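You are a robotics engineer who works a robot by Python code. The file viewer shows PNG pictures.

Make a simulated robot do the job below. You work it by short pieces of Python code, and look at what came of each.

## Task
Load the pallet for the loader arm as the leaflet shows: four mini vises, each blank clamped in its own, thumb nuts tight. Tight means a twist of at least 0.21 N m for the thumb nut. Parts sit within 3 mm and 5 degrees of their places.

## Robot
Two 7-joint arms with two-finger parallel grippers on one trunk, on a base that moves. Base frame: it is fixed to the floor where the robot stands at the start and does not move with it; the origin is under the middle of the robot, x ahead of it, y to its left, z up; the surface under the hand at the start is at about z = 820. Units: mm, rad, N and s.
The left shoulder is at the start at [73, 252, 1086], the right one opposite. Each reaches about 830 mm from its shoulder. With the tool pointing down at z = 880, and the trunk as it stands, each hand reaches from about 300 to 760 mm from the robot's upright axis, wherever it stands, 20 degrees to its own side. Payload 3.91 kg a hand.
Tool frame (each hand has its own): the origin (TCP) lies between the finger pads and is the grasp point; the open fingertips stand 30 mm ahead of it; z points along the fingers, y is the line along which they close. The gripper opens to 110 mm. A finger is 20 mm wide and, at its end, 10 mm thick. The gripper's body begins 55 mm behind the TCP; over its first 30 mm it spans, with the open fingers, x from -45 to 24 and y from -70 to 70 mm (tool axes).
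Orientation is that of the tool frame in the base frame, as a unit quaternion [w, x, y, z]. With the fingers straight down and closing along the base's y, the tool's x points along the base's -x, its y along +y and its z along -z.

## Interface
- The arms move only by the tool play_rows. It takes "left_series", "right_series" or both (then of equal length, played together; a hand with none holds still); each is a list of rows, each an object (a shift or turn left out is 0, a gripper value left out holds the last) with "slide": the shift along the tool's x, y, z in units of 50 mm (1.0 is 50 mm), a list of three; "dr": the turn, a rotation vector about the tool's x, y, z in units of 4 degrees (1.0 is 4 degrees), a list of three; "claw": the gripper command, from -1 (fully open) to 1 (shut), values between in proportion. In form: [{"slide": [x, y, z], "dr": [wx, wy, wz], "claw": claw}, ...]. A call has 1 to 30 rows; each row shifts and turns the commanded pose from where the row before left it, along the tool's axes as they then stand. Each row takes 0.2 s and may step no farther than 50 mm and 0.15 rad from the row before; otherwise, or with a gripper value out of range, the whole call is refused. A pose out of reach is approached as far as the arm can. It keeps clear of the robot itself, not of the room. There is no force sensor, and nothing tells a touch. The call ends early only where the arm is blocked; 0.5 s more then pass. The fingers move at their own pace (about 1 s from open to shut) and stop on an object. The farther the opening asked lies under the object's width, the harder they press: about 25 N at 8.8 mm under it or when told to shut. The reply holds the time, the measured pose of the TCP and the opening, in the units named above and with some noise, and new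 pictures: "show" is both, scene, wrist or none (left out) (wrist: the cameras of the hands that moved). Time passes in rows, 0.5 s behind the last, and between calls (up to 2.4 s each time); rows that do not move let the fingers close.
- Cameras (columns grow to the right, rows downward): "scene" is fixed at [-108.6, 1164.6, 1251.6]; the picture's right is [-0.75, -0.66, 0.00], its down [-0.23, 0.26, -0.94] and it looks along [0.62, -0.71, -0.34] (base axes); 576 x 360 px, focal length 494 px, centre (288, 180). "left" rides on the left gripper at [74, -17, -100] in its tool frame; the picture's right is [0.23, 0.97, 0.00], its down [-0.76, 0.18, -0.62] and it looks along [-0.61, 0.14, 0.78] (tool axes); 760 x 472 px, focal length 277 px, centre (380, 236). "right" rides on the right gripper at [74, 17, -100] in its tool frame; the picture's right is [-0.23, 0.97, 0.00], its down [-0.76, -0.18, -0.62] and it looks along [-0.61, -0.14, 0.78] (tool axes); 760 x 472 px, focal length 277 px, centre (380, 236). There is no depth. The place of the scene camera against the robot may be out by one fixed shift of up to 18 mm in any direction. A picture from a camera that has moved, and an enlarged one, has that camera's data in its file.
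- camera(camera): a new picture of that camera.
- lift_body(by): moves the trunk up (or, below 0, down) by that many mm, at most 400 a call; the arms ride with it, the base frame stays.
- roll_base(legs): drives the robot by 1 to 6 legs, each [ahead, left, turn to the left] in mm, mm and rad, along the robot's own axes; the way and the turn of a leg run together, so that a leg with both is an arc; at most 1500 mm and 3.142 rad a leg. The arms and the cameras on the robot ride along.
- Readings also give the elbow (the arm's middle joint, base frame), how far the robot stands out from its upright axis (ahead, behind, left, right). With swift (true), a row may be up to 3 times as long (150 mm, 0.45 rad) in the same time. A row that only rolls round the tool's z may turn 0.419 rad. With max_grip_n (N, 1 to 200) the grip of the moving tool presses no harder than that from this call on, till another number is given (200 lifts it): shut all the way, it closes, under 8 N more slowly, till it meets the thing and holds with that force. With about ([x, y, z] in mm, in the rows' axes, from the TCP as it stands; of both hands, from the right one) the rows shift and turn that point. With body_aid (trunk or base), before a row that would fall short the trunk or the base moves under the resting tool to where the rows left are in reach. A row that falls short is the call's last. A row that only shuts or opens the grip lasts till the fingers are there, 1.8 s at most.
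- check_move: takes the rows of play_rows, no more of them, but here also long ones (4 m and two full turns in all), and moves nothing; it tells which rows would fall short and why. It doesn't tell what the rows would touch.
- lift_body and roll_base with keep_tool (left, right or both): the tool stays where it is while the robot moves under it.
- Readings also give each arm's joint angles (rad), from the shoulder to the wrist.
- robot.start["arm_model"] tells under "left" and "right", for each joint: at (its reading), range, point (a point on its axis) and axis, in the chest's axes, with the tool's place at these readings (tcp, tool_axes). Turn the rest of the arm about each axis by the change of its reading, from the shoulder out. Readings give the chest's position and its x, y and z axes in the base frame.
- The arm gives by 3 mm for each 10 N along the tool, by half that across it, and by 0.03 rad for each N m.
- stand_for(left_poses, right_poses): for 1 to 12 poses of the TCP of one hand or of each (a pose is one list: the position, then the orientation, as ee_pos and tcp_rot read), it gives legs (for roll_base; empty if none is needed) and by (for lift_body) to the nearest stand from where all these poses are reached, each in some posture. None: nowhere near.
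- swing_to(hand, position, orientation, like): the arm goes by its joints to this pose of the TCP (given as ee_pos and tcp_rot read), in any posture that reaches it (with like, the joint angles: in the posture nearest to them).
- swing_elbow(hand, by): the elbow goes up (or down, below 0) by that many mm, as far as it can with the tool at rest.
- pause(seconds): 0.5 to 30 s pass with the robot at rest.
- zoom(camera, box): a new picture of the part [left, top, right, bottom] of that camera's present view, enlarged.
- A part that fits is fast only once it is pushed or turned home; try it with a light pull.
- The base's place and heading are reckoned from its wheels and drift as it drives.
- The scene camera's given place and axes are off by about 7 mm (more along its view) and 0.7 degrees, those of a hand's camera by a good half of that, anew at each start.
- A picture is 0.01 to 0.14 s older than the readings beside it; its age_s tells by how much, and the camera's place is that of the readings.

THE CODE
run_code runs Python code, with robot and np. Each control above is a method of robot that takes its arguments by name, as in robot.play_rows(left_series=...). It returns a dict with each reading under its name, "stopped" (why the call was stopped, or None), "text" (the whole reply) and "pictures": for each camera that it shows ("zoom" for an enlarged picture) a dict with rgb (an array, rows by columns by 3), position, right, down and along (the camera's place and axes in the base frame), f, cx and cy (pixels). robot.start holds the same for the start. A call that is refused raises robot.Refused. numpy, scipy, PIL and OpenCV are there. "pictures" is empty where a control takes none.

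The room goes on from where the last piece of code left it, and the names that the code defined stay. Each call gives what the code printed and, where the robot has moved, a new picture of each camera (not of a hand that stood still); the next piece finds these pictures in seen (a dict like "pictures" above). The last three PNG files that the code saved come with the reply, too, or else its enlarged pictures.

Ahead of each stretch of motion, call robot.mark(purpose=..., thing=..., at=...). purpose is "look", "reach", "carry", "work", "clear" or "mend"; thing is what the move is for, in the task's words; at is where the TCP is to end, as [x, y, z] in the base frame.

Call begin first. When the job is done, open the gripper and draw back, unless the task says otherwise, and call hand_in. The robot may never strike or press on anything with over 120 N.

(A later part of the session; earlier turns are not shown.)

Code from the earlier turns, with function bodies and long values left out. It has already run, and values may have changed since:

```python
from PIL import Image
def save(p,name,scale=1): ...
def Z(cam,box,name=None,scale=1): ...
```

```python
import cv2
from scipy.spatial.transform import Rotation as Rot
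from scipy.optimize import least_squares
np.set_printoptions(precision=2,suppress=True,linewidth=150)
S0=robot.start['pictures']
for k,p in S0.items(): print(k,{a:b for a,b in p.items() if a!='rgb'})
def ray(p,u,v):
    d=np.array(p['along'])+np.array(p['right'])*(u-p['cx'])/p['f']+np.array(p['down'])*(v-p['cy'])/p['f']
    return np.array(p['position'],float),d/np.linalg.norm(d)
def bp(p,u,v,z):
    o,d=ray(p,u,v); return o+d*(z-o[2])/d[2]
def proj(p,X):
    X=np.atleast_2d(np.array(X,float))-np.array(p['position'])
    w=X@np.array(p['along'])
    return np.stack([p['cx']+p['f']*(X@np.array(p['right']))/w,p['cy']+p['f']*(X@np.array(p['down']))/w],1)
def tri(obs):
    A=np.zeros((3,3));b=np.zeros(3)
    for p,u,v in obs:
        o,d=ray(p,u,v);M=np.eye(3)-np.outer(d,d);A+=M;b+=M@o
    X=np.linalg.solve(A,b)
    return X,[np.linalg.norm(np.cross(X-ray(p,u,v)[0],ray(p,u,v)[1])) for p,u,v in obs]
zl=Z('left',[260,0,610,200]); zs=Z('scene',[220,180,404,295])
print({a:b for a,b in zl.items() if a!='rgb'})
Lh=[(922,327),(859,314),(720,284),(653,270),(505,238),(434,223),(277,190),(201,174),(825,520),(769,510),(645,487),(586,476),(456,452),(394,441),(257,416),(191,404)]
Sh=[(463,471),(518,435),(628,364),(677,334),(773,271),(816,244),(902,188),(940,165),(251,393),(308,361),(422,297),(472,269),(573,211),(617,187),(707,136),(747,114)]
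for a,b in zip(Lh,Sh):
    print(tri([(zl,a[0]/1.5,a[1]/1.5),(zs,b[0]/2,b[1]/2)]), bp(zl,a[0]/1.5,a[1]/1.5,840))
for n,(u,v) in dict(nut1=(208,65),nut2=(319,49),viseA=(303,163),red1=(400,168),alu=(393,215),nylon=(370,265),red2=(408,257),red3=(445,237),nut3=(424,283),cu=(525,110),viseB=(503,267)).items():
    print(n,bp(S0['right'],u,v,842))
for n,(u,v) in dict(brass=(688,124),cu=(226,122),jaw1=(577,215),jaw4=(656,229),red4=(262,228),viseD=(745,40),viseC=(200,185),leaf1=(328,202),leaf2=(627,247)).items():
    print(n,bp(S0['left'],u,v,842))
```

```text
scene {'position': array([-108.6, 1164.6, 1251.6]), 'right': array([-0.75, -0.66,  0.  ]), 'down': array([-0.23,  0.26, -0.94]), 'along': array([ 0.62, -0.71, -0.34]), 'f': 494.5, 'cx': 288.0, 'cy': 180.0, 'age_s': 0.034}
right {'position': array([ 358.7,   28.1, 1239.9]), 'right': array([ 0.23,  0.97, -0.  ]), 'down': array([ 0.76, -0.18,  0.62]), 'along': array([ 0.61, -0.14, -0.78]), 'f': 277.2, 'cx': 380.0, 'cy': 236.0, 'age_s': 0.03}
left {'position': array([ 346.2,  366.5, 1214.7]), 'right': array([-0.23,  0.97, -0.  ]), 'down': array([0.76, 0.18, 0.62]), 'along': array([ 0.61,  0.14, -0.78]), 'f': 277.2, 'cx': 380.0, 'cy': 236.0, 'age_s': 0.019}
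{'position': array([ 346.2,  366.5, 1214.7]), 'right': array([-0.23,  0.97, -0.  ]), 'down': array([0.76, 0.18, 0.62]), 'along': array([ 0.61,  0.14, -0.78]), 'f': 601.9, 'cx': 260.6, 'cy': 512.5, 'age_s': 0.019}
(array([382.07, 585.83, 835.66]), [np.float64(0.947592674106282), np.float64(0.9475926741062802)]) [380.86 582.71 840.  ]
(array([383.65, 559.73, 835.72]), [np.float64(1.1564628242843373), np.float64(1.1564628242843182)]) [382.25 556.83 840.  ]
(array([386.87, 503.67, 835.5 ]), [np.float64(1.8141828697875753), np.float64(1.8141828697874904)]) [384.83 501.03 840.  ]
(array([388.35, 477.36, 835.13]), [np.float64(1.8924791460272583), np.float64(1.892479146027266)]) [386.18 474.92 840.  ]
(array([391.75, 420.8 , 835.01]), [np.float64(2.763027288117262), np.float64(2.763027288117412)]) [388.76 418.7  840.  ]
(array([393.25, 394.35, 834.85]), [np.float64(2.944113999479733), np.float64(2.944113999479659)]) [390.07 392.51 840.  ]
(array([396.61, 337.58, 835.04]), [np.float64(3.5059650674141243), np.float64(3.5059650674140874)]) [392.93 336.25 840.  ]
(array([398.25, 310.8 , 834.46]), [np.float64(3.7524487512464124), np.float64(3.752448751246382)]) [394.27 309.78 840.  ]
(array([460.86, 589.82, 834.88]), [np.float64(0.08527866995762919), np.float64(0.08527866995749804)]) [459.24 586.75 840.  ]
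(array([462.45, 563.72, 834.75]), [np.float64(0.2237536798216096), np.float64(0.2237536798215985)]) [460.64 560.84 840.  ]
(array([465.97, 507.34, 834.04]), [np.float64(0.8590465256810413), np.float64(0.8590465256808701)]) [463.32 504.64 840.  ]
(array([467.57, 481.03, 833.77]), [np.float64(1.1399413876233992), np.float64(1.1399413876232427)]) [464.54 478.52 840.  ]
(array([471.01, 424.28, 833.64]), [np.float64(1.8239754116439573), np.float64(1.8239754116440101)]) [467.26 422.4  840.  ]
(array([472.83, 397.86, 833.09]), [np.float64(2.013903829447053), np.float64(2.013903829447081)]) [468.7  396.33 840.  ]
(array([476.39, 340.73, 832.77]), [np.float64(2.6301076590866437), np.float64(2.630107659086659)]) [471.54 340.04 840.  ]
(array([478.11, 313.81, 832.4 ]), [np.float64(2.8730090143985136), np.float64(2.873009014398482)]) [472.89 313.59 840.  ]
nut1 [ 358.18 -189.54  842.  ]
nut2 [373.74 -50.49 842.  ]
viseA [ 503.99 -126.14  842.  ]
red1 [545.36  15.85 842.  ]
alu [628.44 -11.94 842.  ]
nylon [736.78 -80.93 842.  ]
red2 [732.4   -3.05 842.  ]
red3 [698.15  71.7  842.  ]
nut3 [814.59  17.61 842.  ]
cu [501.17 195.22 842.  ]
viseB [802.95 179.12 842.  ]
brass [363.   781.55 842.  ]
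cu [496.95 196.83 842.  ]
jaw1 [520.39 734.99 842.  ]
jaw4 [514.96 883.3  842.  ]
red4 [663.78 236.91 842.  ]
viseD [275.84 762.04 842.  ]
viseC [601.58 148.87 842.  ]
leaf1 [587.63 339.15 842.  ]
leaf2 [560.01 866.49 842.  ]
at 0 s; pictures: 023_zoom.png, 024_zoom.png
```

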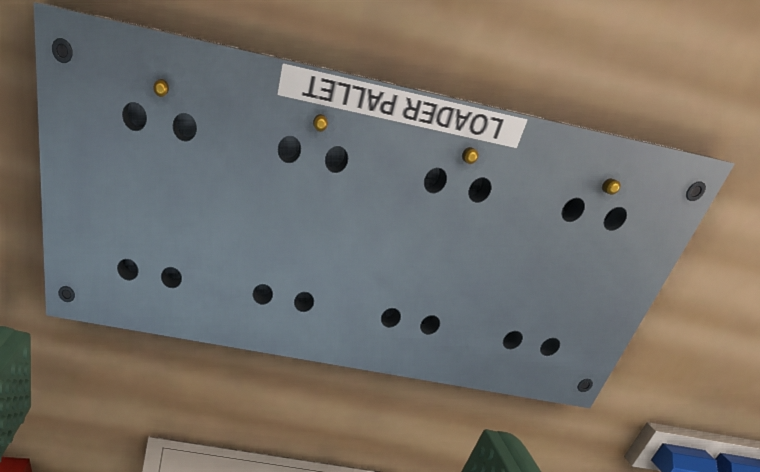

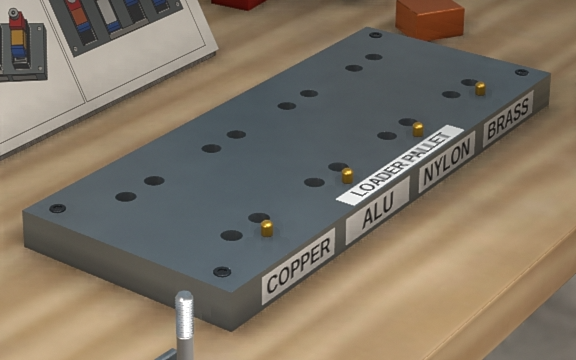

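```python
print('table corner',bp(S0['right'],146,14,820),bp(S0['right'],172,0,820),bp(S0['right'],326,303,820))
for uv in [(510,160),(440,222),(350,305),(292,360),(312,130),(0,238)]: print(uv,bp(S0['scene'],*uv,820))
zz=Z('scene',[260,125,380,200])
print('nut4',bp(zz,90/2,230/2,836),'nut3',bp(zz,402/2,195/2,836))
def ortho(p,z,x0=200,x1=950,y0=-300,y1=950,s=1.0):
    xs=np.arange(x1,x0,-1/s);ys=np.arange(y1,y0,-1/s)
    X,Y=np.meshgrid(xs,ys,indexing='ij')
    P=np.stack([X.ravel(),Y.ravel(),np.full(X.size,z)],1)
    uv=proj(p,P).astype(np.float32)
    return cv2.remap(p['rgb'].astype(np.uint8),uv[:,0].reshape(X.shape)-0.5,uv[:,1].reshape(X.shape)-0.5,cv2.INTER_CUBIC)
a=ortho(S0['left'],835);b=ortho(S0['right'],835)
a[:,700:]=b[:,700:]
Image.fromarray(a).save('z1.png')
Z('scene',[400,0,576,360],'z2.png',2)
DN=[0,0,1,0]
def qz(yaw):
    R=Rot.from_euler('z',yaw,degrees=True)*Rot.from_quat([0,1,0,0]); x,y,z,w=R.as_quat(); return [w,x,y,z]
print(robot.stand_for(right_poses=[[815,18,860]+DN]))
print(robot.stand_for(right_poses=[[860,150,860]+DN]))
print(robot.stand_for(right_poses=[[860,150,860]+DN,[815,18,860]+DN,[358,-190,860]+DN,[420,570,900]+DN]))
print(robot.stand_for(right_poses=[[860,150,860]+DN,[815,18,860]+DN,[358,-190,860]+DN,[420,490,900]+DN],left_poses=[[505,880,860]+qz(90),[290,800,870]+qz(90),[430,325,880]+qz(90)]))
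```

```text
table corner [ 295.68 -241.75  820.  ] [ 291.71 -203.16  820.  ] [ 857.55 -221.89  820.  ]
(510, 160) [ 300.18 -269.2   820.  ]
(440, 222) [266.28 258.32 820.  ]
(350, 305) [238.23 625.74 820.  ]
(292, 360) [225.19 774.66 820.  ]
(312, 130) [ 942.72 -167.56  820.  ]
(0, 238) [872.48 884.5  820.  ]
nut4 [857.71 141.93 836.  ] nut3 [810.12  48.69 836.  ]
{'stopped': None, 'text': 'legs: [[150.0, 75.0, 0.0], [0.0, 0.0, 0.524]]\nby: 0.0', 'legs': [[150.0, 75.0, 0.0], [0.0, 0.0, 0.524]], 'by': 0.0, 'pictures': {}}
{'stopped': None, 'text': 'legs: [[225.0, 225.0, 0.0], [0.0, 0.0, 0.524]]\nby: 100.0', 'legs': [[225.0, 225.0, 0.0], [0.0, 0.0, 0.524]], 'by': 100.0, 'pictures': {}}
{'stopped': None, 'text': 'legs: [[225.0, 300.0, 0.0], [0.0, 0.0, 0.524]]\nby: 100.0', 'legs': [[225.0, 300.0, 0.0], [0.0, 0.0, 0.524]], 'by': 100.0, 'pictures': {}}
{'stopped': None, 'text': 'legs: [[225.0, 300.0, 0.0], [0.0, 0.0, 0.524]]\nby: 100.0', 'legs': [[225.0, 300.0, 0.0], [0.0, 0.0, 0.524]], 'by': 100.0, 'pictures': {}}
at 0 s; pictures: scene, z1.png, z2.png
```

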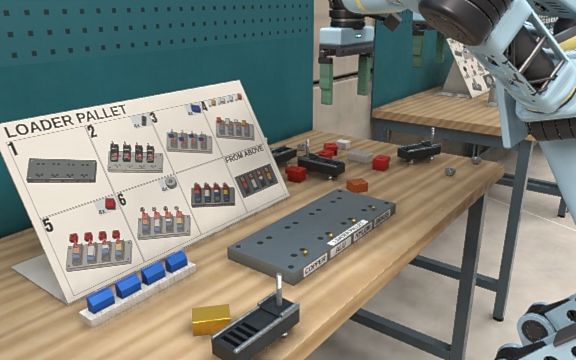

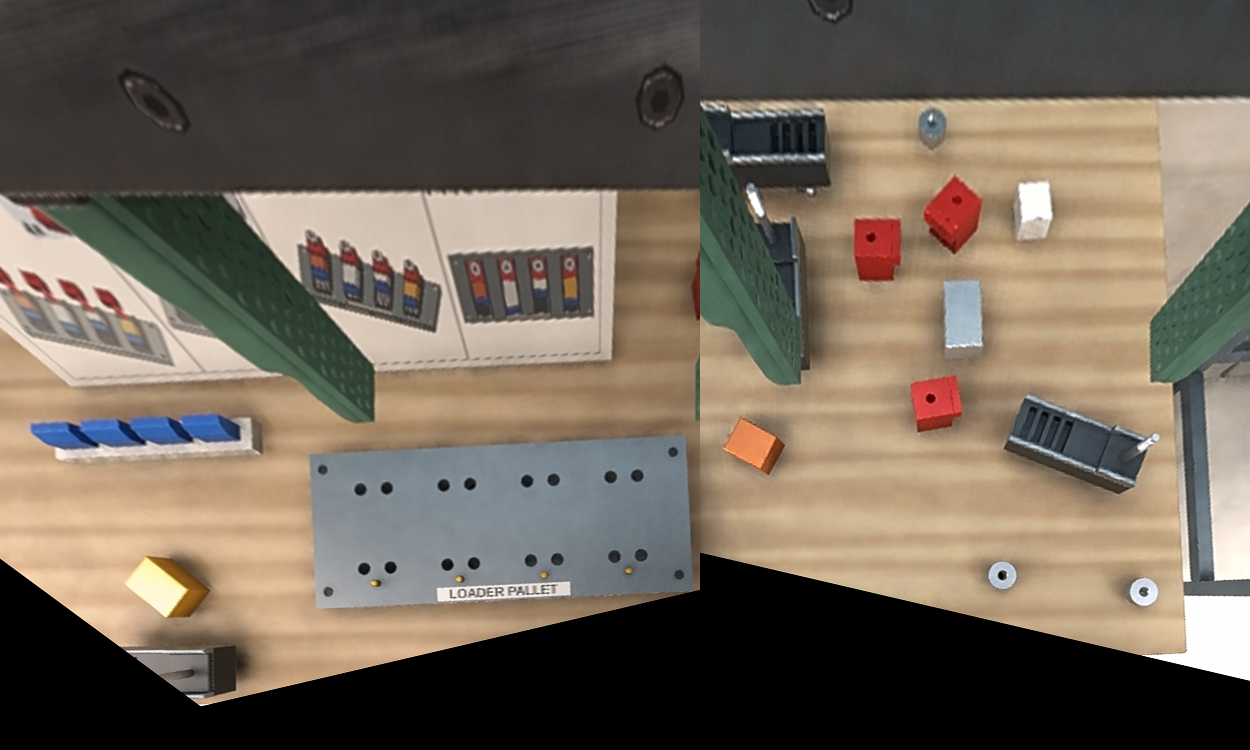

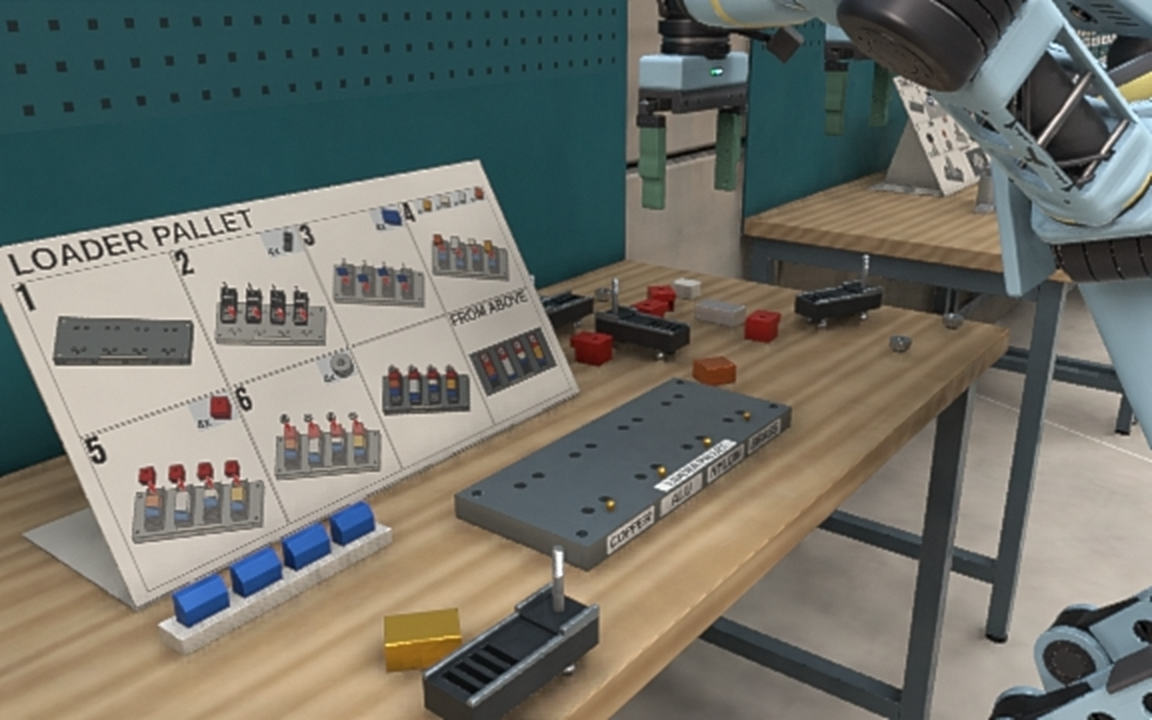

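```python
np.set_printoptions(precision=4,suppress=True,linewidth=170)
for i in range(3):
    r=robot.camera(camera='left'); print(r.keys()); p=r['pictures']['left']; print(r['text']); print({a:b for a,b in p.items() if a!='rgb'})
r=robot.check_move(right_series=[{'slide':[-8,2,5]}]); print(r)
def bpy(p,u,v,y):
    o,d=ray(p,u,v); return o+d*(y-o[1])/d[1]
for uv in [(520,330),(500,355),(507,146),(540,145),(576,222),(575,295)]:
    print(uv,bpy(S0['scene'],*uv,0),bpy(S0['scene'],*uv,100))
Z('scene',[456,200,576,360],'z1.png',2)
Z('scene',[416,40,576,220],'z2.png',2)
```

```text
dict_keys(['stopped', 'text', 'taken', 'pictures'])
taken
{'position': array([ 346.2,  366.5, 1214.7]), 'right': array([-0.2273,  0.9738, -0.0002]), 'down': array([0.7616, 0.1779, 0.6232]), 'along': array([ 0.6069,  0.1415, -0.7821]), 'f': 277.2, 'cx': 380.0, 'cy': 236.0, 'age_s': 0.019}
dict_keys(['stopped', 'text', 'taken', 'pictures'])
taken
{'position': array([ 346.2,  366.5, 1214.7]), 'right': array([-0.2273,  0.9738, -0.0002]), 'down': array([0.7616, 0.1779, 0.6232]), 'along': array([ 0.6069,  0.1415, -0.7821]), 'f': 277.2, 'cx': 380.0, 'cy': 236.0, 'age_s': 0.019}
dict_keys(['stopped', 'text', 'taken', 'pictures'])
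taken
{'position': array([ 346.2,  366.5, 1214.7]), 'right': array([-0.2273,  0.9738, -0.0002]), 'down': array([0.7616, 0.1779, 0.6232]), 'along': array([ 0.6069,  0.1415, -0.7821]), 'f': 277.2, 'cx': 380.0, 'cy': 236.0, 'age_s': 0.019}
{'stopped': None, 'text': "right hand would fall short: row 1 (row 1: the arm would meet the robot's body; short by 279.0 mm and 0.0 rad; no clear posture reaches the last pose from here; it does with the base 300.0 mm ahead and 0.0 to the left; with body_aid the robot looks for a place from which the rows are in reach)", 'right hand would fall short': "row 1 (row 1: the arm would meet the robot's body; short by 279.0 mm and 0.0 rad; no clear posture reaches the last pose from here; it does with the base 300.0 mm ahead and 0.0 to the left; with body_aid the robot looks for a place from which the rows are in reach)", 'pictures': {}}
(520, 330) [134.9294   0.     471.7855] [114.0184 100.     538.7453]
(500, 355) [170.3973   0.     375.7673] [146.4408 100.     450.9719]
(507, 146) [234.8989   0.     932.6439] [205.4038 100.     960.0315]
(540, 145) [165.8466   0.     948.0823] [142.2809 100.     974.1443]
(576, 222) [ 65.8394   0.     790.8695] [ 50.8609 100.     830.4308]
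(575, 295) [ 36.5661   0.     616.3   ] [ 24.1012 100.     670.8509]
at 0 s; pictures: scene, z1.png, z2.png
```

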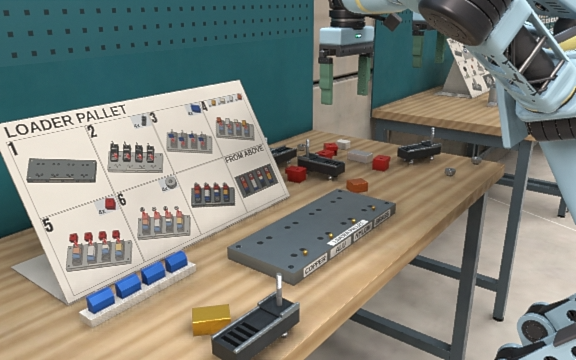

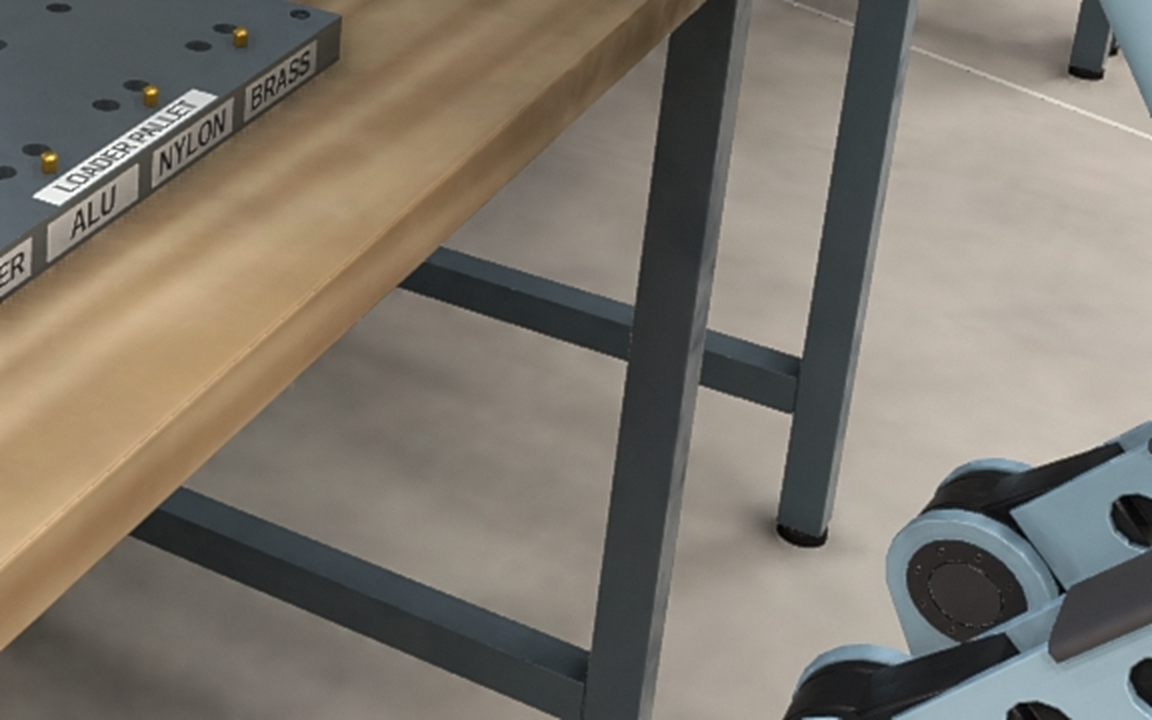

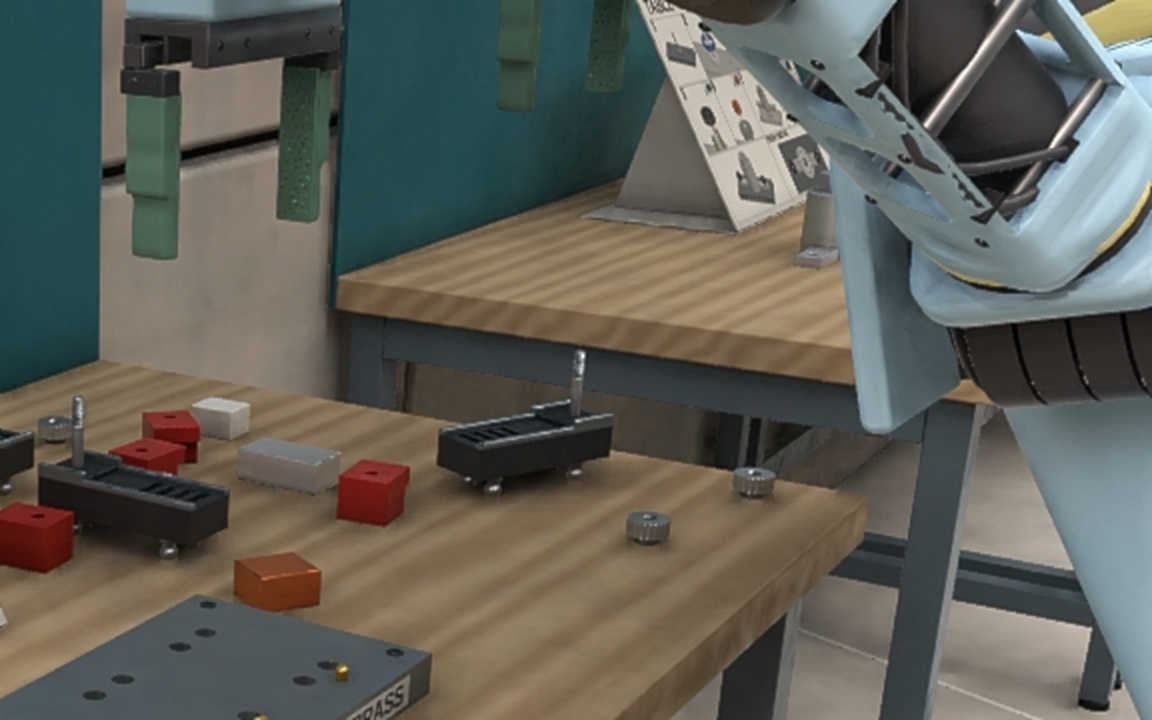

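```python
def rel(pose_xyz,yaw,b):
    bx,by,h=b; c,s=np.cos(np.radians(h)),np.sin(np.radians(h))
    dx,dy=pose_xyz[0]-bx,pose_xyz[1]-by
    return [float(c*dx+s*dy),float(-s*dx+c*dy),float(pose_xyz[2])]+[float(v) for v in qz(yaw-h)]
RP=dict(nut4=([858,142,856],3),nut3=([812,35,856],3),nut1=([358,-190,856],3),viseA=([497,-115,870],-110),viseB=([775,175,870],93),nylon=([737,-81,856],-87),
 cuF=([420,572,890],3),cuN=([475,575,950],3),brF=([420,325,890],3),brN=([485,328,950],93),brH=([433,325,1000],3))
LP=dict(jaw4=([503,865,865],-87),viseD=([290,800,870],-87),brassj=([400,325,895],-87),brassj2=([400,325,895],93),brassb=([430,325,895],3),cu=([420,572,890],3))
for b in [(100,300,25),(115,310,20),(85,280,30),(130,330,15)]:
    out=[]
    for k,(P,y) in RP.items():
        r=robot.stand_for(right_poses=[rel(P,y,b)]); 
        if r['legs'] or r['by']: out.append(('R',k,r['legs'],r['by']))
    for k,(P,y) in LP.items():
        r=robot.stand_for(left_poses=[rel(P,y,b)]); 
        if r['legs'] or r['by']: out.append(('L',k,r['legs'],r['by']))
    print(b,out)
print('leaflet top',bpy(S0['scene'],240,80,350))
```

```text
(100, 300, 25) [('R', 'nut4', [[75.0, 0.0, 0.0]], 0.0), ('R', 'nut3', [[0.0, -75.0, 0.0]], 0.0), ('L', 'jaw4', [[75.0, 0.0, 0.0]], 0.0)]
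(115, 310, 20) [('R', 'nut4', [[75.0, 0.0, 0.0]], 0.0), ('R', 'nut3', [[75.0, 0.0, 0.0]], 0.0)]
(85, 280, 30) [('R', 'nut4', [[75.0, 0.0, 0.0]], -100.0), ('R', 'nut3', [[75.0, 0.0, 0.0]], 0.0), ('L', 'jaw4', [[75.0, 0.0, 0.0]], 0.0), ('L', 'cu', [], 100.0)]
(130, 330, 15) [('R', 'nut4', [[75.0, 0.0, 0.0]], -100.0), ('R', 'nut3', [[75.0, 0.0, 0.0]], 0.0), ('R', 'brH', [], 100.0)]
leaflet top [ 753.7017  350.     1072.4393]
at 0 s; pictures: scene
```

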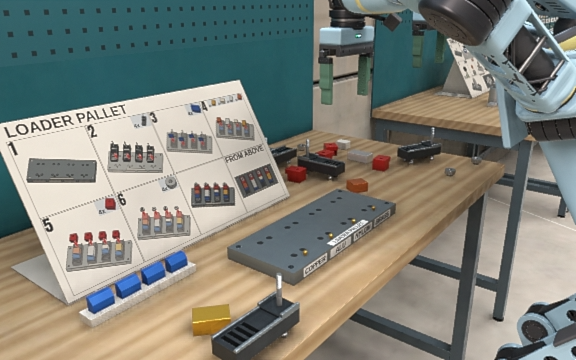

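```python
AM=robot.start['arm_model']
def fk(side,q):
    m=AM[side]; R=np.eye(3); t=np.zeros(3); pts=[]
    for i in range(7):
        a=np.array(m['axis'][i]);a/=np.linalg.norm(a);p=np.array(m['point'][i])
        pts.append(R@p+t)
        Ri=Rot.from_rotvec(a*(q[i]-m['at'][i])).as_matrix(); ti=p-Ri@p
        t=R@ti+t; R=R@Ri
    return R@np.array(m['tcp'])+t, R@np.array(m['tool_axes']).T, np.array(pts)
for side in ['left','right']:
    for q4 in [0.035,0.2,0.4,0.6,0.8,1.0,2.0,2.5]:
        q=list(AM[side]['at']);q[3]=q4
        P,R,pts=fk(side,q); print(side,q4,np.linalg.norm(pts[5]-pts[1]),np.linalg.norm(P-pts[5]))
def q2R(q): return Rot.from_quat([q[1],q[2],q[3],q[0]]).as_matrix()
def Ryaw(y): return q2R(qz(y))
def rows_from(P0,R0,wps):
    rows=[]
    for P,R in wps:
        rows.append({'slide':list(map(float,R0.T@(np.array(P)-P0)/50)),'dr':list(map(float,Rot.from_matrix(R0.T@R).as_rotvec()/np.radians(4)))})
        P0,R0=np.array(P,float),R
    return rows
P0=np.array(robot.start['right_ee_pos']);R0=q2R(robot.start['right_tcp_rot'])
for d in [560,580,600,620,640]:
  for ang in [0,-25]:
    T=[73+d*np.cos(np.radians(ang)),-252+d*np.sin(np.radians(ang)),856]
    r=robot.check_move(right_series=rows_from(P0,R0,[(np.array(T)+[0,0,100],Ryaw(ang)),(T,Ryaw(ang))])); print(d,ang,r['text'])
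```

```text
left 0.035 640.9018449777316 189.98763117634786
left 0.2 642.7501264499728 189.98763117634792
left 0.4 639.1389719166644 189.98763117634792
left 0.6 629.1520115795637 189.9876311763479
left 0.8 612.8895317084199 189.98763117634792
left 1.0 590.5149075913283 189.9876311763479
left 2.0 396.861779891303 189.98763117634792
left 2.5 259.8908143287431 189.98763117634786
right 0.035 641.063430225121 189.91814026048172
right 0.2 642.9004279654429 189.91814026048166
right 0.4 639.2742232985645 189.91814026048175
right 0.6 629.2708509694628 189.91814026048172
right 0.8 612.9907614589126 189.91814026048175
right 1.0 590.5975059957407 189.9181402604817
right 2.0 396.8426504517075 189.91814026048172
right 2.5 259.8209144618659 189.91814026048172
560 0 every row is in reach
560 -25 every row is in reach
580 0 every row is in reach
580 -25 every row is in reach
600 0 every row is in reach
600 -25 every row is in reach
620 0 every row is in reach
620 -25 every row is in reach
640 0 every row is in reach
640 -25 every row is in reach
at 0 s; pictures: scene
```

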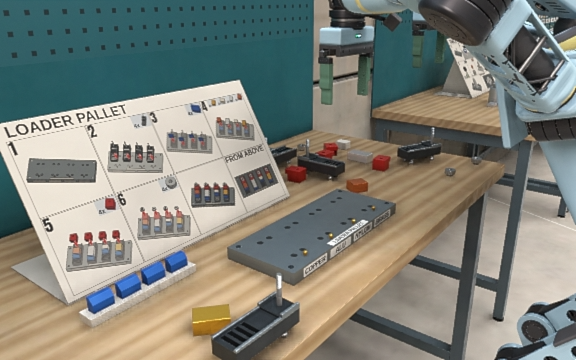

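```python
def hyp(side,b,seq):
    P0=np.array(robot.start[side+'_ee_pos']);R0=q2R(robot.start[side+'_tcp_rot'])
    w=[(rel(P,y,b)[:3],Ryaw(y-b[2])) for P,y in seq]
    try:
        return robot.check_move(**{side+'_series':rows_from(P0,R0,w)})['text']
    except Exception as e: return str(e)
for b in [(105,300,25),(110,290,20),(90,270,30)]:
  print(b)
  print(' A',hyp('right',b,[([497,-115,980],-50),([497,-115,980],-110),([497,-115,870],-110),([497,-115,980],-110),([433,325,980],3),([433,325,870],3)]))
  print(' B',hyp('right',b,[([600,170,1000],30),([775,175,980],93),([775,175,870],93),([775,175,980],93),([500,250,1000],40),([428,408,980],3),([428,408,870],3)]))
  print(' n4',hyp('right',b,[([600,170,1000],30),([858,142,950],3),([858,142,856],3),([858,142,980],3),([500,250,1000],40),([475,575,980],120),([475,575,940],120),([475,575,940],0),([475,575,940],-120)]))
  print(' n1',hyp('right',b,[([400,0,1000],-30),([358,-190,950],-50),([358,-190,856],-50),([358,-190,980],-50),([485,328,980],40),([485,328,940],120),([485,328,940],0),([485,328,940],-120)]))
  print(' D',hyp('left',b,[([290,800,980],-87),([290,800,870],-87),([290,800,980],-87),([420,572,980],3),([420,572,870],3)]))
  print(' J',hyp('left',b,[([503,865,950],93),([503,865,865],93),([503,865,980],93),([400,325,980],93),([400,325,890],93)]))
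  print(' J-',hyp('left',b,[([503,865,950],-87),([503,865,865],-87),([503,865,980],-87),([400,325,980],-87),([400,325,890],-87)]))
  print(' br',hyp('left',b,[([363,781,950],50),([363,781,856],50),([363,781,980],50),([430,325,980],3),([430,325,890],3)]))
```

```text
(105, 300, 25)
 A right hand would fall short: row 1, 2, 3, 4, 5 (row 1: the arm would meet the robot's body; short by 605.0 mm and 1.257 rad; another posture of the arm reaches the last pose; with body_aid the robot looks for a place from which the rows are in reach)
 B right hand would fall short: row 2, 3, 4, 5 (row 2: joint 6, 7 at its end (1 is at the shoulder); short by 89.0 mm and 0.559 rad; another posture of the arm reaches the last pose; with body_aid the robot looks for a place from which the rows are in reach)
 n4 right hand would fall short: row 6, 7, 8 (row 6: joint 7 at its end (1 is at the shoulder); short by 50.0 mm and 0.209 rad; another posture of the arm reaches the last pose; with body_aid the robot looks for a place from which the rows are in reach)
 n1 right hand would fall short: row 1, 2, 3, 4, 5, 6 (row 1: the arm would meet the robot's body; short by 502.0 mm and 0.925 rad; another posture of the arm reaches the last pose; with body_aid the robot looks for a place from which the rows are in reach)
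 D left hand would fall short: row 4, 5 (row 4: the arm would meet the other arm; short by 5.0 mm and 0.035 rad; another posture of the arm reaches the last pose; with body_aid the robot looks for a place from which the rows are in reach)
 J left hand would fall short: row 4, 5 (row 4: the arm would meet the other arm; short by 279.0 mm and 0.0 rad; another posture of the arm reaches the last pose; with body_aid the robot looks for a place from which the rows are in reach)
 J- left hand would fall short: row 4, 5 (row 4: the arm would meet the other arm; short by 278.0 mm and 0.0 rad; another posture of the arm reaches the last pose; with body_aid the robot looks for a place from which the rows are in reach)
 br left hand would fall short: row 4, 5 (row 4: joint 2 at its end (1 is at the shoulder); short by 226.0 mm and 0.401 rad; another posture of the arm reaches the last pose; with body_aid the robot looks for a place from which the rows are in reach)
(110, 290, 20)
 A right hand would fall short: row 1, 2, 3, 4, 5 (row 1: the arm would meet the robot's body; short by 560.0 mm and 1.169 rad; another posture of the arm reaches the last pose; with body_aid the robot looks for a place from which the rows are in reach)
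 B right hand would fall short: row 2, 3, 4, 5 (row 2: joint 7 at its end (1 is at the shoulder); short by 88.0 mm and 0.559 rad; another posture of the arm reaches the last pose; with body_aid the robot looks for a place from which the rows are in reach)
 n4 right hand would fall short: row 6, 7, 8 (row 6: joint 7 at its end (1 is at the shoulder); short by 65.0 mm and 0.279 rad; another posture of the arm reaches the last pose; with body_aid the robot looks for a place from which the rows are in reach)
 n1 right hand would fall short: row 1, 2, 3, 4, 5, 6, 7 (row 1: the arm would meet the robot's body; short by 462.0 mm and 0.838 rad; another posture of the arm reaches the last pose; with body_aid the robot looks for a place from which the rows are in reach)
 D every row is in reach
 J left hand would fall short: row 4, 5 (row 4: joint 2 at its end (1 is at the shoulder); short by 196.0 mm and 0.0 rad; another posture of the arm reaches the last pose; with body_aid the robot looks for a place from which the rows are in reach)
 J- left hand would fall short: row 4, 5 (row 4: joint 2 at its end (1 is at the shoulder); short by 199.0 mm and 0.0 rad; another posture of the arm reaches the last pose; with body_aid the robot looks for a place from which the rows are in reach)
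 br left hand would fall short: row 4, 5 (row 4: joint 2 at its end (1 is at the shoulder); short by 183.0 mm and 0.332 rad; another posture of the arm reaches the last pose; with body_aid the robot looks for a place from which the rows are in reach)
(90, 270, 30)
 A right hand would fall short: row 1, 2, 3, 4, 5 (row 1: the arm would meet the robot's body; short by 610.0 mm and 1.344 rad; another posture of the arm reaches the last pose; with body_aid the robot looks for a place from which the rows are in reach)
 B right hand would fall short: row 2, 3, 4, 5 (row 2: joint 7 at its end (1 is at the shoulder); short by 86.0 mm and 0.541 rad; another posture of the arm reaches the last pose; with body_aid the robot looks for a place from which the rows are in reach)
 n4 right hand would fall short: row 6, 7, 8 (row 6: joint 7 at its end (1 is at the shoulder); short by 54.0 mm and 0.227 rad; another posture of the arm reaches the last pose; with body_aid the robot looks for a place from which the rows are in reach)
 n1 right hand would fall short: row 1, 2, 3, 4, 5, 6 (row 1: the arm would meet the robot's body; short by 500.0 mm and 1.012 rad; another posture of the arm reaches the last pose; with body_aid the robot looks for a place from which the rows are in reach)
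 D left hand would fall short: row 4, 5 (row 4: the arm would meet the other arm; short by 27.0 mm and 0.157 rad; another posture of the arm reaches the last pose; with body_aid the robot looks for a place from which the rows are in reach)
 J left hand would fall short: row 3, 4, 5 (row 3: joint 2 at its end (1 is at the shoulder); short by 16.0 mm and 0.0 rad; another posture of the arm reaches the last pose; with body_aid the robot looks for a place from which the rows are in reach)
 J- left hand would fall short: row 3, 4, 5 (row 3: joint 2 at its end (1 is at the shoulder); short by 19.0 mm and 0.0 rad; another posture of the arm reaches the last pose; with body_aid the robot looks for a place from which the rows are in reach)
 br left hand would fall short: row 4, 5 (row 4: the arm would meet the other arm; short by 263.0 mm and 0.471 rad; another posture of the arm reaches the last pose; with body_aid the robot looks for a place from which the rows are in reach)
at 0 s; pictures: scene
```

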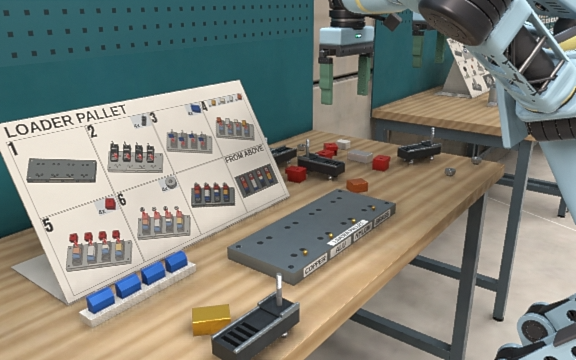

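```python
CH0=(np.array(robot.start['chest position'],float),np.array(robot.start['chest axes'],float).T)
def jac(side,q):
    m=AM[side]; R=np.eye(3); t=np.zeros(3); pts=[];axs=[]
    for i in range(7):
        a=np.array(m['axis'][i]);a/=np.linalg.norm(a);p=np.array(m['point'][i])
        pts.append(R@p+t);axs.append(R@a)
        Ri=cv2.Rodrigues(a*(q[i]-m['at'][i]))[0]; ti=p-Ri@p
        t=R@ti+t; R=R@Ri
    P=R@np.array(m['tcp'])+t; RR=R@np.array(m['tool_axes']).T
    pts=np.array(pts);axs=np.array(axs)
    J=np.vstack([np.cross(axs,P-pts).T/300,axs.T])
    return P,RR,pts,J
def ik(side,P,R,q0,ch=None,iters=40):
    ch=ch or CH0
    Pc=ch[1].T@(np.array(P)-ch[0]);Rc=ch[1].T@R;q=np.array(q0,float)
    for i in range(iters):
        p,r,pts,J=jac(side,q)
        e=np.r_[(Pc-p)/300,Rot.from_matrix(Rc@r.T).as_rotvec()]
        if np.linalg.norm(e)<1e-4: break
        dq=J.T@np.linalg.solve(J@J.T+1e-4*np.eye(6),e)
        q+=dq*min(1,0.4/np.abs(dq).max())
    return q,np.linalg.norm(e),ch[1]@pts[3]+ch[0]
def selfmotion(side,P,R,q0,ch=None,n=70):
    ch=ch or CH0
    q,e,el=ik(side,P,R,q0,ch,100); out=[(q,el)]
    lim=np.array(AM[side]['range'])
    for sgn in (1,-1):
        qq=q.copy();prev=None
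        for k in range(n):
            J=jac(side,qq)[3];nv=np.linalg.svd(J)[2][-1]
            if prev is None: nv=nv*sgn
            elif nv@prev<0: nv=-nv
            prev=nv;qq,e,el=ik(side,P,R,qq+0.1*nv,ch)
            if sgn==1: out.append((qq,el))
            else: out.insert(0,(qq,el))
    return [(q,el) for q,el in out if np.all(q[:6]>lim[:6,0]+.03) and np.all(q[:6]<lim[:6,1]-.03)]
np.set_printoptions(precision=2,suppress=True,linewidth=170)
b=(105,300,25)
for k,(P,y) in RP.items():
    s=selfmotion('right',rel(P,y,b)[:3],Ryaw(y-b[2]),[1.9,0.6,-1.2,1.5,-1.2,1.5,-1.0],n=40)
    print(k,np.array(rel(P,y,b)[:3]),y-b[2],len(s))
    for q,el in s[::max(1,len(s)//4)]: print('   ',q,el)
```

```text
nut4 [ 615.68 -461.43  856.  ] -22 32
    [ 1.51  0.58 -0.29  1.06 -2.53  1.97 -2.82] [ 324.49 -425.06  950.05]
    [ 1.67  0.78 -0.81  1.06 -2.06  1.78 -2.65] [ 310.97 -468.76  996.99]
    [ 1.95  0.87 -1.41  1.06 -1.68  1.56 -2.58] [ 308.11 -486.73 1053.14]
    [ 2.26  0.84 -2.01  1.06 -1.32  1.34 -2.59] [ 314.2  -481.62 1109.12]
nut3 [ 528.77 -538.96  856.  ] -22 31
    [ 1.27  0.89 -0.25  1.33 -2.24  1.96 -2.79] [ 238.58 -505.72  945.96]
    [ 1.47  1.1  -0.73  1.33 -1.9   1.74 -2.67] [ 223.15 -537.89 1002.37]
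    [ 1.81  1.19 -1.26  1.33 -1.68  1.57 -2.63] [ 220.25 -549.   1049.59]
    [ 2.18  1.19 -1.8   1.33 -1.5   1.42 -2.62] [ 223.45 -549.55 1090.22]
    [ 2.53  1.12 -2.34  1.33 -1.29  1.25 -2.66] [ 233.16 -540.36 1134.88]
nut1 [  22.21 -551.01  856.  ] -22 10
    [ 0.61  2.53 -1.77  2.34  0.2   0.2  -4.69] [  48.37 -464.77 1341.21]
    [ 0.58  2.53 -1.77  2.34  0.34  0.21 -4.83] [  56.74 -466.14 1340.75]
    [ 0.54  2.52 -1.76  2.34  0.49  0.22 -4.96] [  65.9  -467.6  1339.95]
    [ 0.5   2.52 -1.76  2.34  0.63  0.24 -5.09] [  76.33 -469.22 1338.67]
    [ 0.46  2.51 -1.75  2.34  0.77  0.27 -5.22] [  88.68 -471.06 1336.63]
viseA [ 179.89 -541.78  870.  ] -135 33
    [ 0.54  2.53 -1.17  2.32 -0.75  0.33 -1.3 ] [  84.45 -463.86 1342.98]
    [ 0.91  2.42 -1.24  2.32 -1.22  0.61 -0.9 ] [  -0.94 -491.73 1305.04]
    [ 1.47  2.32 -1.42  2.32 -1.47  1.05 -0.77] [ -88.25 -515.28 1210.52]
    [ 2.08  2.3  -1.65  2.32 -1.63  1.48 -0.76] [-126.57 -518.49 1088.6 ]
    [ 2.68  2.38 -1.86  2.32 -1.8   1.93 -0.83] [-108.73 -500.45  958.56]
viseB [ 554.4  -396.44  870.  ] 68 27
    [ 2.64  0.85 -2.49  1.53 -1.17  1.12 -3.9 ] [ 287.09 -488.41 1184.06]
    [ 2.39  0.98 -2.07  1.53 -1.4   1.32 -3.83] [ 276.99 -512.27 1130.27]
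    [ 2.09  1.02 -1.62  1.53 -1.58  1.5  -3.82] [ 272.06 -519.7  1080.34]
    [ 1.78  1.   -1.17  1.53 -1.75  1.68 -3.84] [ 270.82 -515.03 1030.83]
    [ 1.51  0.88 -0.74  1.53 -1.97  1.88 -3.9 ] [ 273.91 -495.3   976.97]
nylon [ 411.77 -612.4   856.  ] -112 44
    [ 0.72  1.07  0.26  1.56 -2.12  1.97 -1.33] [ 129.6  -546.25  939.71]
    [ 0.7   1.53 -0.24  1.56 -1.61  1.49 -1.18] [ 105.49 -583.21 1070.66]
    [ 1.46  1.56 -1.03  1.56 -1.58  1.46 -1.18] [ 106.38 -583.41 1080.03]
    [ 2.23  1.56 -1.81  1.56 -1.57  1.45 -1.18] [ 106.66 -583.42 1082.48]
cuF [400.44 113.39 890.  ] -22 26
    [ 2.83 -0.36 -2.29  1.6  -0.6   0.82 -1.49] [ 312.99 -111.43 1272.52]
    [ 2.62 -0.22 -2.08  1.6  -0.99  1.01 -1.25] [ 358.86 -153.24 1229.77]
    [ 2.35 -0.11 -1.83  1.6  -1.32  1.29 -1.11] [ 393.06 -185.06 1158.33]
    [ 2.06 -0.08 -1.54  1.6  -1.62  1.61 -1.08] [ 402.74 -195.13 1070.54]
    [ 1.77 -0.13 -1.26  1.6  -1.92  1.92 -1.15] [ 384.39 -180.02  985.4 ]
cuN [451.55  92.87 950.  ] -22 26
    [ 2.94 -0.33 -2.38  1.48 -0.37  0.94 -1.76] [ 297.82 -123.15 1297.99]
    [ 2.75 -0.18 -2.15  1.48 -0.77  1.08 -1.51] [ 342.47 -167.12 1265.57]
    [ 2.51 -0.07 -1.87  1.48 -1.12  1.31 -1.33] [ 380.81 -200.02 1206.93]
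    [ 2.24 -0.03 -1.56  1.48 -1.44  1.59 -1.25] [ 402.53 -211.71 1129.69]
    [ 1.97 -0.07 -1.25  1.48 -1.75  1.89 -1.26] [ 401.5  -197.86 1049.08]
brF [ 296.05 -110.47  890.  ] -22 0
brN [ 356.23 -135.22  950.  ] 68 20
    [ 2.92  0.52 -2.23  2.32 -1.12  1.01 -2.9 ] [ 292.6  -396.22 1292.05]
    [ 2.67  0.65 -1.96  2.32 -1.26  1.26 -2.79] [ 318.85 -429.35 1225.97]
    [ 2.38  0.7  -1.66  2.32 -1.36  1.5  -2.72] [ 337.74 -442.94 1156.52]
    [ 2.08  0.69 -1.35  2.32 -1.44  1.74 -2.68] [ 349.75 -439.08 1085.7 ]
brH [ 307.83 -115.96 1000.  ] -22 16
    [ 2.89  0.58 -1.93  2.4  -1.03  1.21 -1.16] [ 290.26 -409.12 1284.91]
    [ 2.66  0.62 -1.7   2.4  -1.12  1.39 -1.06] [ 320.83 -421.45 1232.18]
    [ 2.42  0.63 -1.46  2.4  -1.19  1.58 -0.97] [ 346.04 -421.95 1176.16]
    [ 2.18  0.58 -1.23  2.4  -1.24  1.78 -0.9 ] [ 365.59 -410.34 1117.21]
at 0 s; pictures: none, as the robot has not moved
```

```python
zr=Z('right',[240,125,440,245]); zs2=Z('scene',[385,120,495,190]); 
pairs={'studtop':((115,305),(503,79)),'studbase':((176,216),(490,243)),'slotend_near_railtop':((613,186),(245,319)),'slotend_far':((601,349),(143,284)),'studend_near':((95,129),(591,243)),'bottom_slot_near':((621,148),(245,416)),'bottom_stud_near':((138,81),(582,349))}
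for k,(a,b) in pairs.items():
    print(k,tri([(zr,a[0]/1.5,a[1]/1.5),(zs2,b[0]/2,b[1]/2)]))
START=dict(zl=zl,zs=zs,zr=zr,zs2=zs2)
START['r_full']=S0['right'];START['l_full']=S0['left']
# keep sharp tiles of the start views for later calibration
for cam in ['left','right']:
    START[cam+'_tiles']=[Z(cam,[x,y,x+253,y+157]) for x in (0,253,506) for y in (0,157)]
Z('right',[170,140,430,340],'z1.png',1.5);Z('right',[440,130,700,300],'z2.png',1.5)
```

```text
studtop (array([ 490.46, -164.51,  902.41]), [np.float64(3.9633186190951437), np.float64(3.963318619095209)])
studbase (array([ 489.18, -164.23,  854.95]), [np.float64(3.9472161468787057), np.float64(3.94721614687906)])
slotend_near_railtop (array([507.09, -53.16, 853.59]), [np.float64(3.459249452548718), np.float64(3.459249452548836)])
slotend_far (array([549.94, -71.2 , 851.65]), [np.float64(1.8305295799266508), np.float64(1.8305295799264567)])
studend_near (array([ 462.57, -171.12,  858.74]), [np.float64(3.7517081353982134), np.float64(3.7517081353981787)])
bottom_slot_near (array([506.41, -54.1 , 826.38]), [np.float64(2.2131196992037583), np.float64(2.213119699203888)])
bottom_stud_near (array([ 461.51, -170.14,  828.01]), [np.float64(3.6047860530334903), np.float64(3.6047860530334397)])
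at 0 s; pictures: z1.png, z2.png
```

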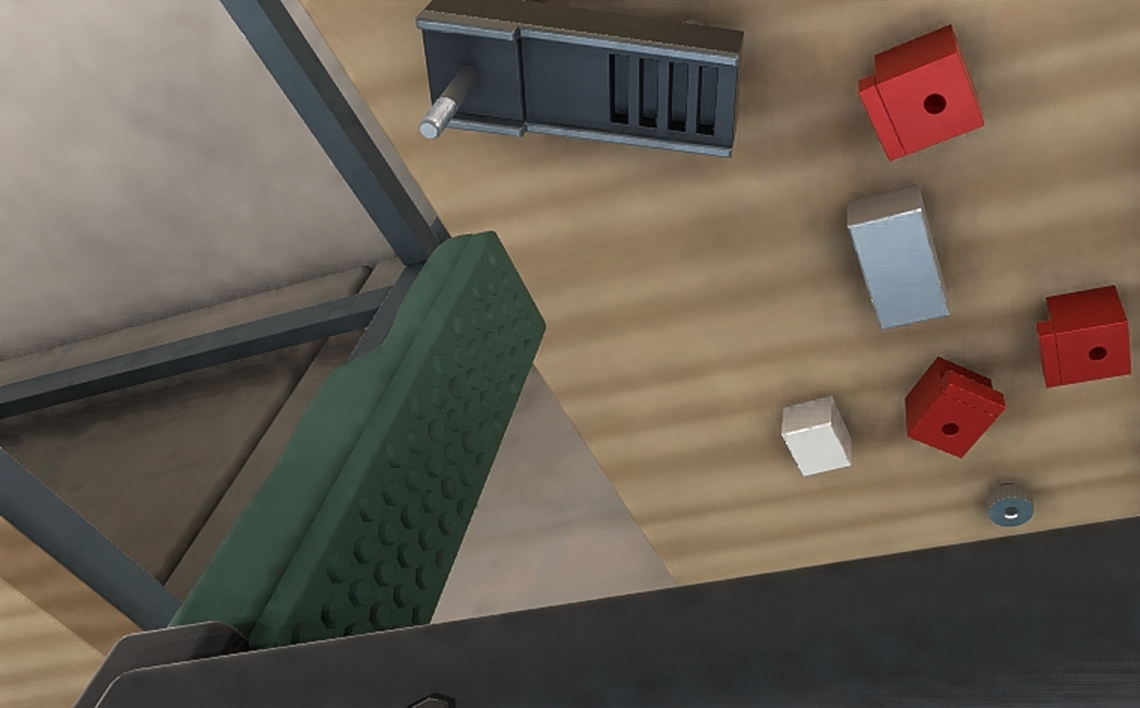

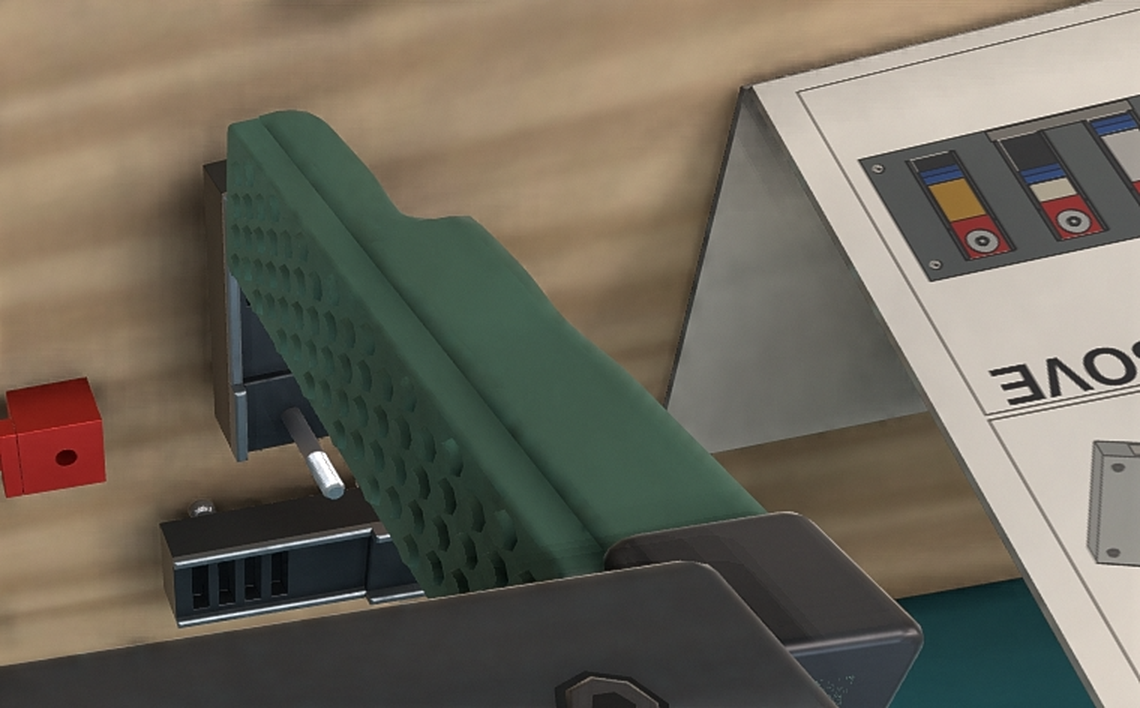

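```python
ST=dict(robot.start); LOG=[]
def pose(side,r=None):
    r=r or ST
    return np.array(r[side+'_ee_pos'],float),q2R(np.array(r[side+'_tcp_rot'])/np.linalg.norm(r[side+'_tcp_rot']))
def yaw_of(R): return np.degrees(np.arctan2(-R[1,0],-R[0,0]))
def tilt_of(R): return np.degrees(np.array([R[0,2],R[1,2]]))
CMD={s:pose(s) for s in ('left','right')}
YAW={'left':0.0,'right':0.0}; CL={'left':110.,'right':110.}
def cw(w): return float(np.clip(1-2*w/110,-1,1))
def plan(side,wps,w=None,v=45,om=0.14,rad=40,wspan=(0,1),ease=True):
    """wps: list of (x,y,z,yaw) ; yaw unwrapped from YAW[side]"""
    P0,R0=CMD[side]
    K=np.array([list(P0)+[YAW[side]]]+[list(a) for a in wps],float)
    pts=[K[0]]
    for i in range(1,len(K)-1):
        a,b,c=K[i-1],K[i],K[i+1]
        la=max(np.linalg.norm((b-a)[:3]),1e-6);lc=max(np.linalg.norm((c-b)[:3]),1e-6)
        r_=rad[i-1] if hasattr(rad,'__len__') else rad
        p=b+(a-b)*min(0.5,r_/la);q=b+(c-b)*min(0.5,r_/lc)
        for t in np.linspace(0,1,12): pts.append((1-t)**2*p+2*t*(1-t)*b+t*t*q)
    pts.append(K[-1]);pts=np.array(pts)
    d=np.diff(pts,axis=0);u=np.r_[0,np.cumsum(np.maximum(np.linalg.norm(d[:,:3],axis=1)/v,np.radians(np.abs(d[:,3]))/om)+1e-9)]
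    U=u[-1]
    if ease and U>1.0:
        n=int(np.ceil(U+1.1));prof=np.ones(n);prof[0]=0.55;prof[-1]=0.35
        if n>3: prof[-2]=0.8
        while U/prof.sum()>1: prof=np.insert(prof,1,1.)
    else: prof=np.ones(max(1,int(np.ceil(U))))
    s=np.cumsum(prof)/prof.sum()*U
    Q=np.stack([np.interp(s,u,pts[:,k]) for k in range(4)],1)
    E=Rot.from_matrix(R0@Ryaw(YAW[side]).T).as_rotvec()
    W=[(q[:3],Rot.from_rotvec(E*(1-(i+1)/len(Q))).as_matrix()@Ryaw(q[3])) for i,q in enumerate(Q)]
    rows=rows_from(P0,R0,W)
    if w is not None:
        for i,r in enumerate(rows):
            f=np.clip(((i+1)/len(rows)-wspan[0])/(wspan[1]-wspan[0]),0,1)
            if f>0: r['claw']=cw(CL[side]+(w-CL[side])*f)
    return rows,W,Q
def upd(r):
    for k,v in r.items():
        if k not in('pictures',): ST[k]=v
def rep(side):
    P,R=pose(side)
    print(side,'P',P,'yaw %.2f'%yaw_of(R),'tilt',tilt_of(R),'err',P-CMD[side][0],'w',ST[side+'_grip_width'],'q',np.array(ST[side+'_joint angles']),'t',ST['clock'])
def chk(side,rows):
    out=[]
    t=robot.check_move(**{side+'_series':rows[:30]})['text']
    return t
def go(side,wps,w=None,check=True,quiet=False,grip=None,**kw):
    rows,W,Q=plan(side,wps,w,**kw)
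    for i in range(0,len(rows),30):
        part=rows[i:i+30]
        if check:
            t=chk(side,part)
            if 'every row is in reach' not in t: print('NOT MOVED (from row %d of %d):'%(i,len(rows)),t); return False
        a={side+'_series':part}
        if grip: a['max_grip_n']=grip
        r=robot.play_rows(**a); upd(r); LOG.append((side,r['text']))
        j=i+len(part)-1
        CMD[side]=W[j];YAW[side]=Q[j][3]
        if r['stopped']: print('STOPPED',r['stopped'],r['text']); rep(side); return False
    if w is not None: CL[side]=w
    if not quiet: rep(side)
    return True
PICS={}
def snap(side,name,box=None,show=None,scale=1.5):
    if box is None: p=robot.camera(camera=side)['pictures'][side]
    else: p=robot.zoom(camera=side,box=[int(b) for b in box])['pictures']['zoom']
    p=dict(p);p['side']=side
    if side!='scene': p['P'],p['R']=pose(side);p['w']=ST[side+'_grip_width']
    p['base']=list(ST['robot x, y, heading'])
    PICS[name]=p
    if show: save(p,show,scale)
    return p
robot.mark(purpose='reach',thing='mini vise',at=[505,-120,960])
go('right',[(505,-120,960,-110.7)],w=80)
print(LOG[-1][1])
p=snap('right','A1');print({a:b for a,b in p.items() if a!='rgb'})
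print(p['R'].T@(p['position']-p['P']))
```

```text
right P [ 505.9 -120.1  958.8] yaw -110.78 tilt [-0.13  0.19] err [ 0.9 -0.1 -1.2] w 79.9 q [ 2.38  0.53 -1.73  1.75 -1.34  1.51 -0.02] t 3.6
clock: 3.6
left_ee_pos: [419.8, 385.7, 1114.3]
left_tcp_rot: [0.0, 0.0, 1.0, 0.0]
left_grip_width: 109.8
left_joint angles: [0.281, 2.143, 0.569, 1.861, 2.173, -1.635, 0.548]
left_elbow: [147.7, 521.5, 1269.0]
right_ee_pos: [505.9, -120.1, 958.8]
right_tcp_rot: [-0.002, 0.823, 0.568, 0.0]
right_grip_width: 79.9
right_joint angles: [2.375, 0.529, -1.726, 1.747, -1.344, 1.511, -0.016]
right_elbow: [366.3, -394.3, 1161.4]
right joints allow a turn about the tool's z of: [3.316, -2.967]
trunk travel left (down, up): [-350.0, 164.0]
robot x, y, heading: [-0.0, 1.1, -0.0]
stands out: [572.0, 306.0, 603.0, 462.0]
chest position: [56.4, 1.1, 1095.5]
chest axes: [[0.8592, 0.0, -0.5116], [0.0, 1.0, 0.0], [0.5116, 0.0, 0.8592]]
{'position': array([ 548.2,  -56. , 1059.5]), 'right': array([ 0.83, -0.56, -0.  ]), 'down': array([-0.43, -0.65,  0.62]), 'along': array([-0.35, -0.52, -0.78]), 'f': 277.2, 'cx': 380.0, 'cy': 236.0, 'age_s': 0.051, 'side': 'right', 'P': array([ 505.9, -120.1,  958.8]), 'R': array([[ 0.35,  0.93, -0.  ],
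       [ 0.93, -0.35,  0.  ],
       [ 0.  , -0.  , -1.  ]]), 'w': 79.9, 'base': [-0.0, 1.1, -0.0]}
[  75.17   16.48 -100.58]
at 4 s; pictures: scene, right
```

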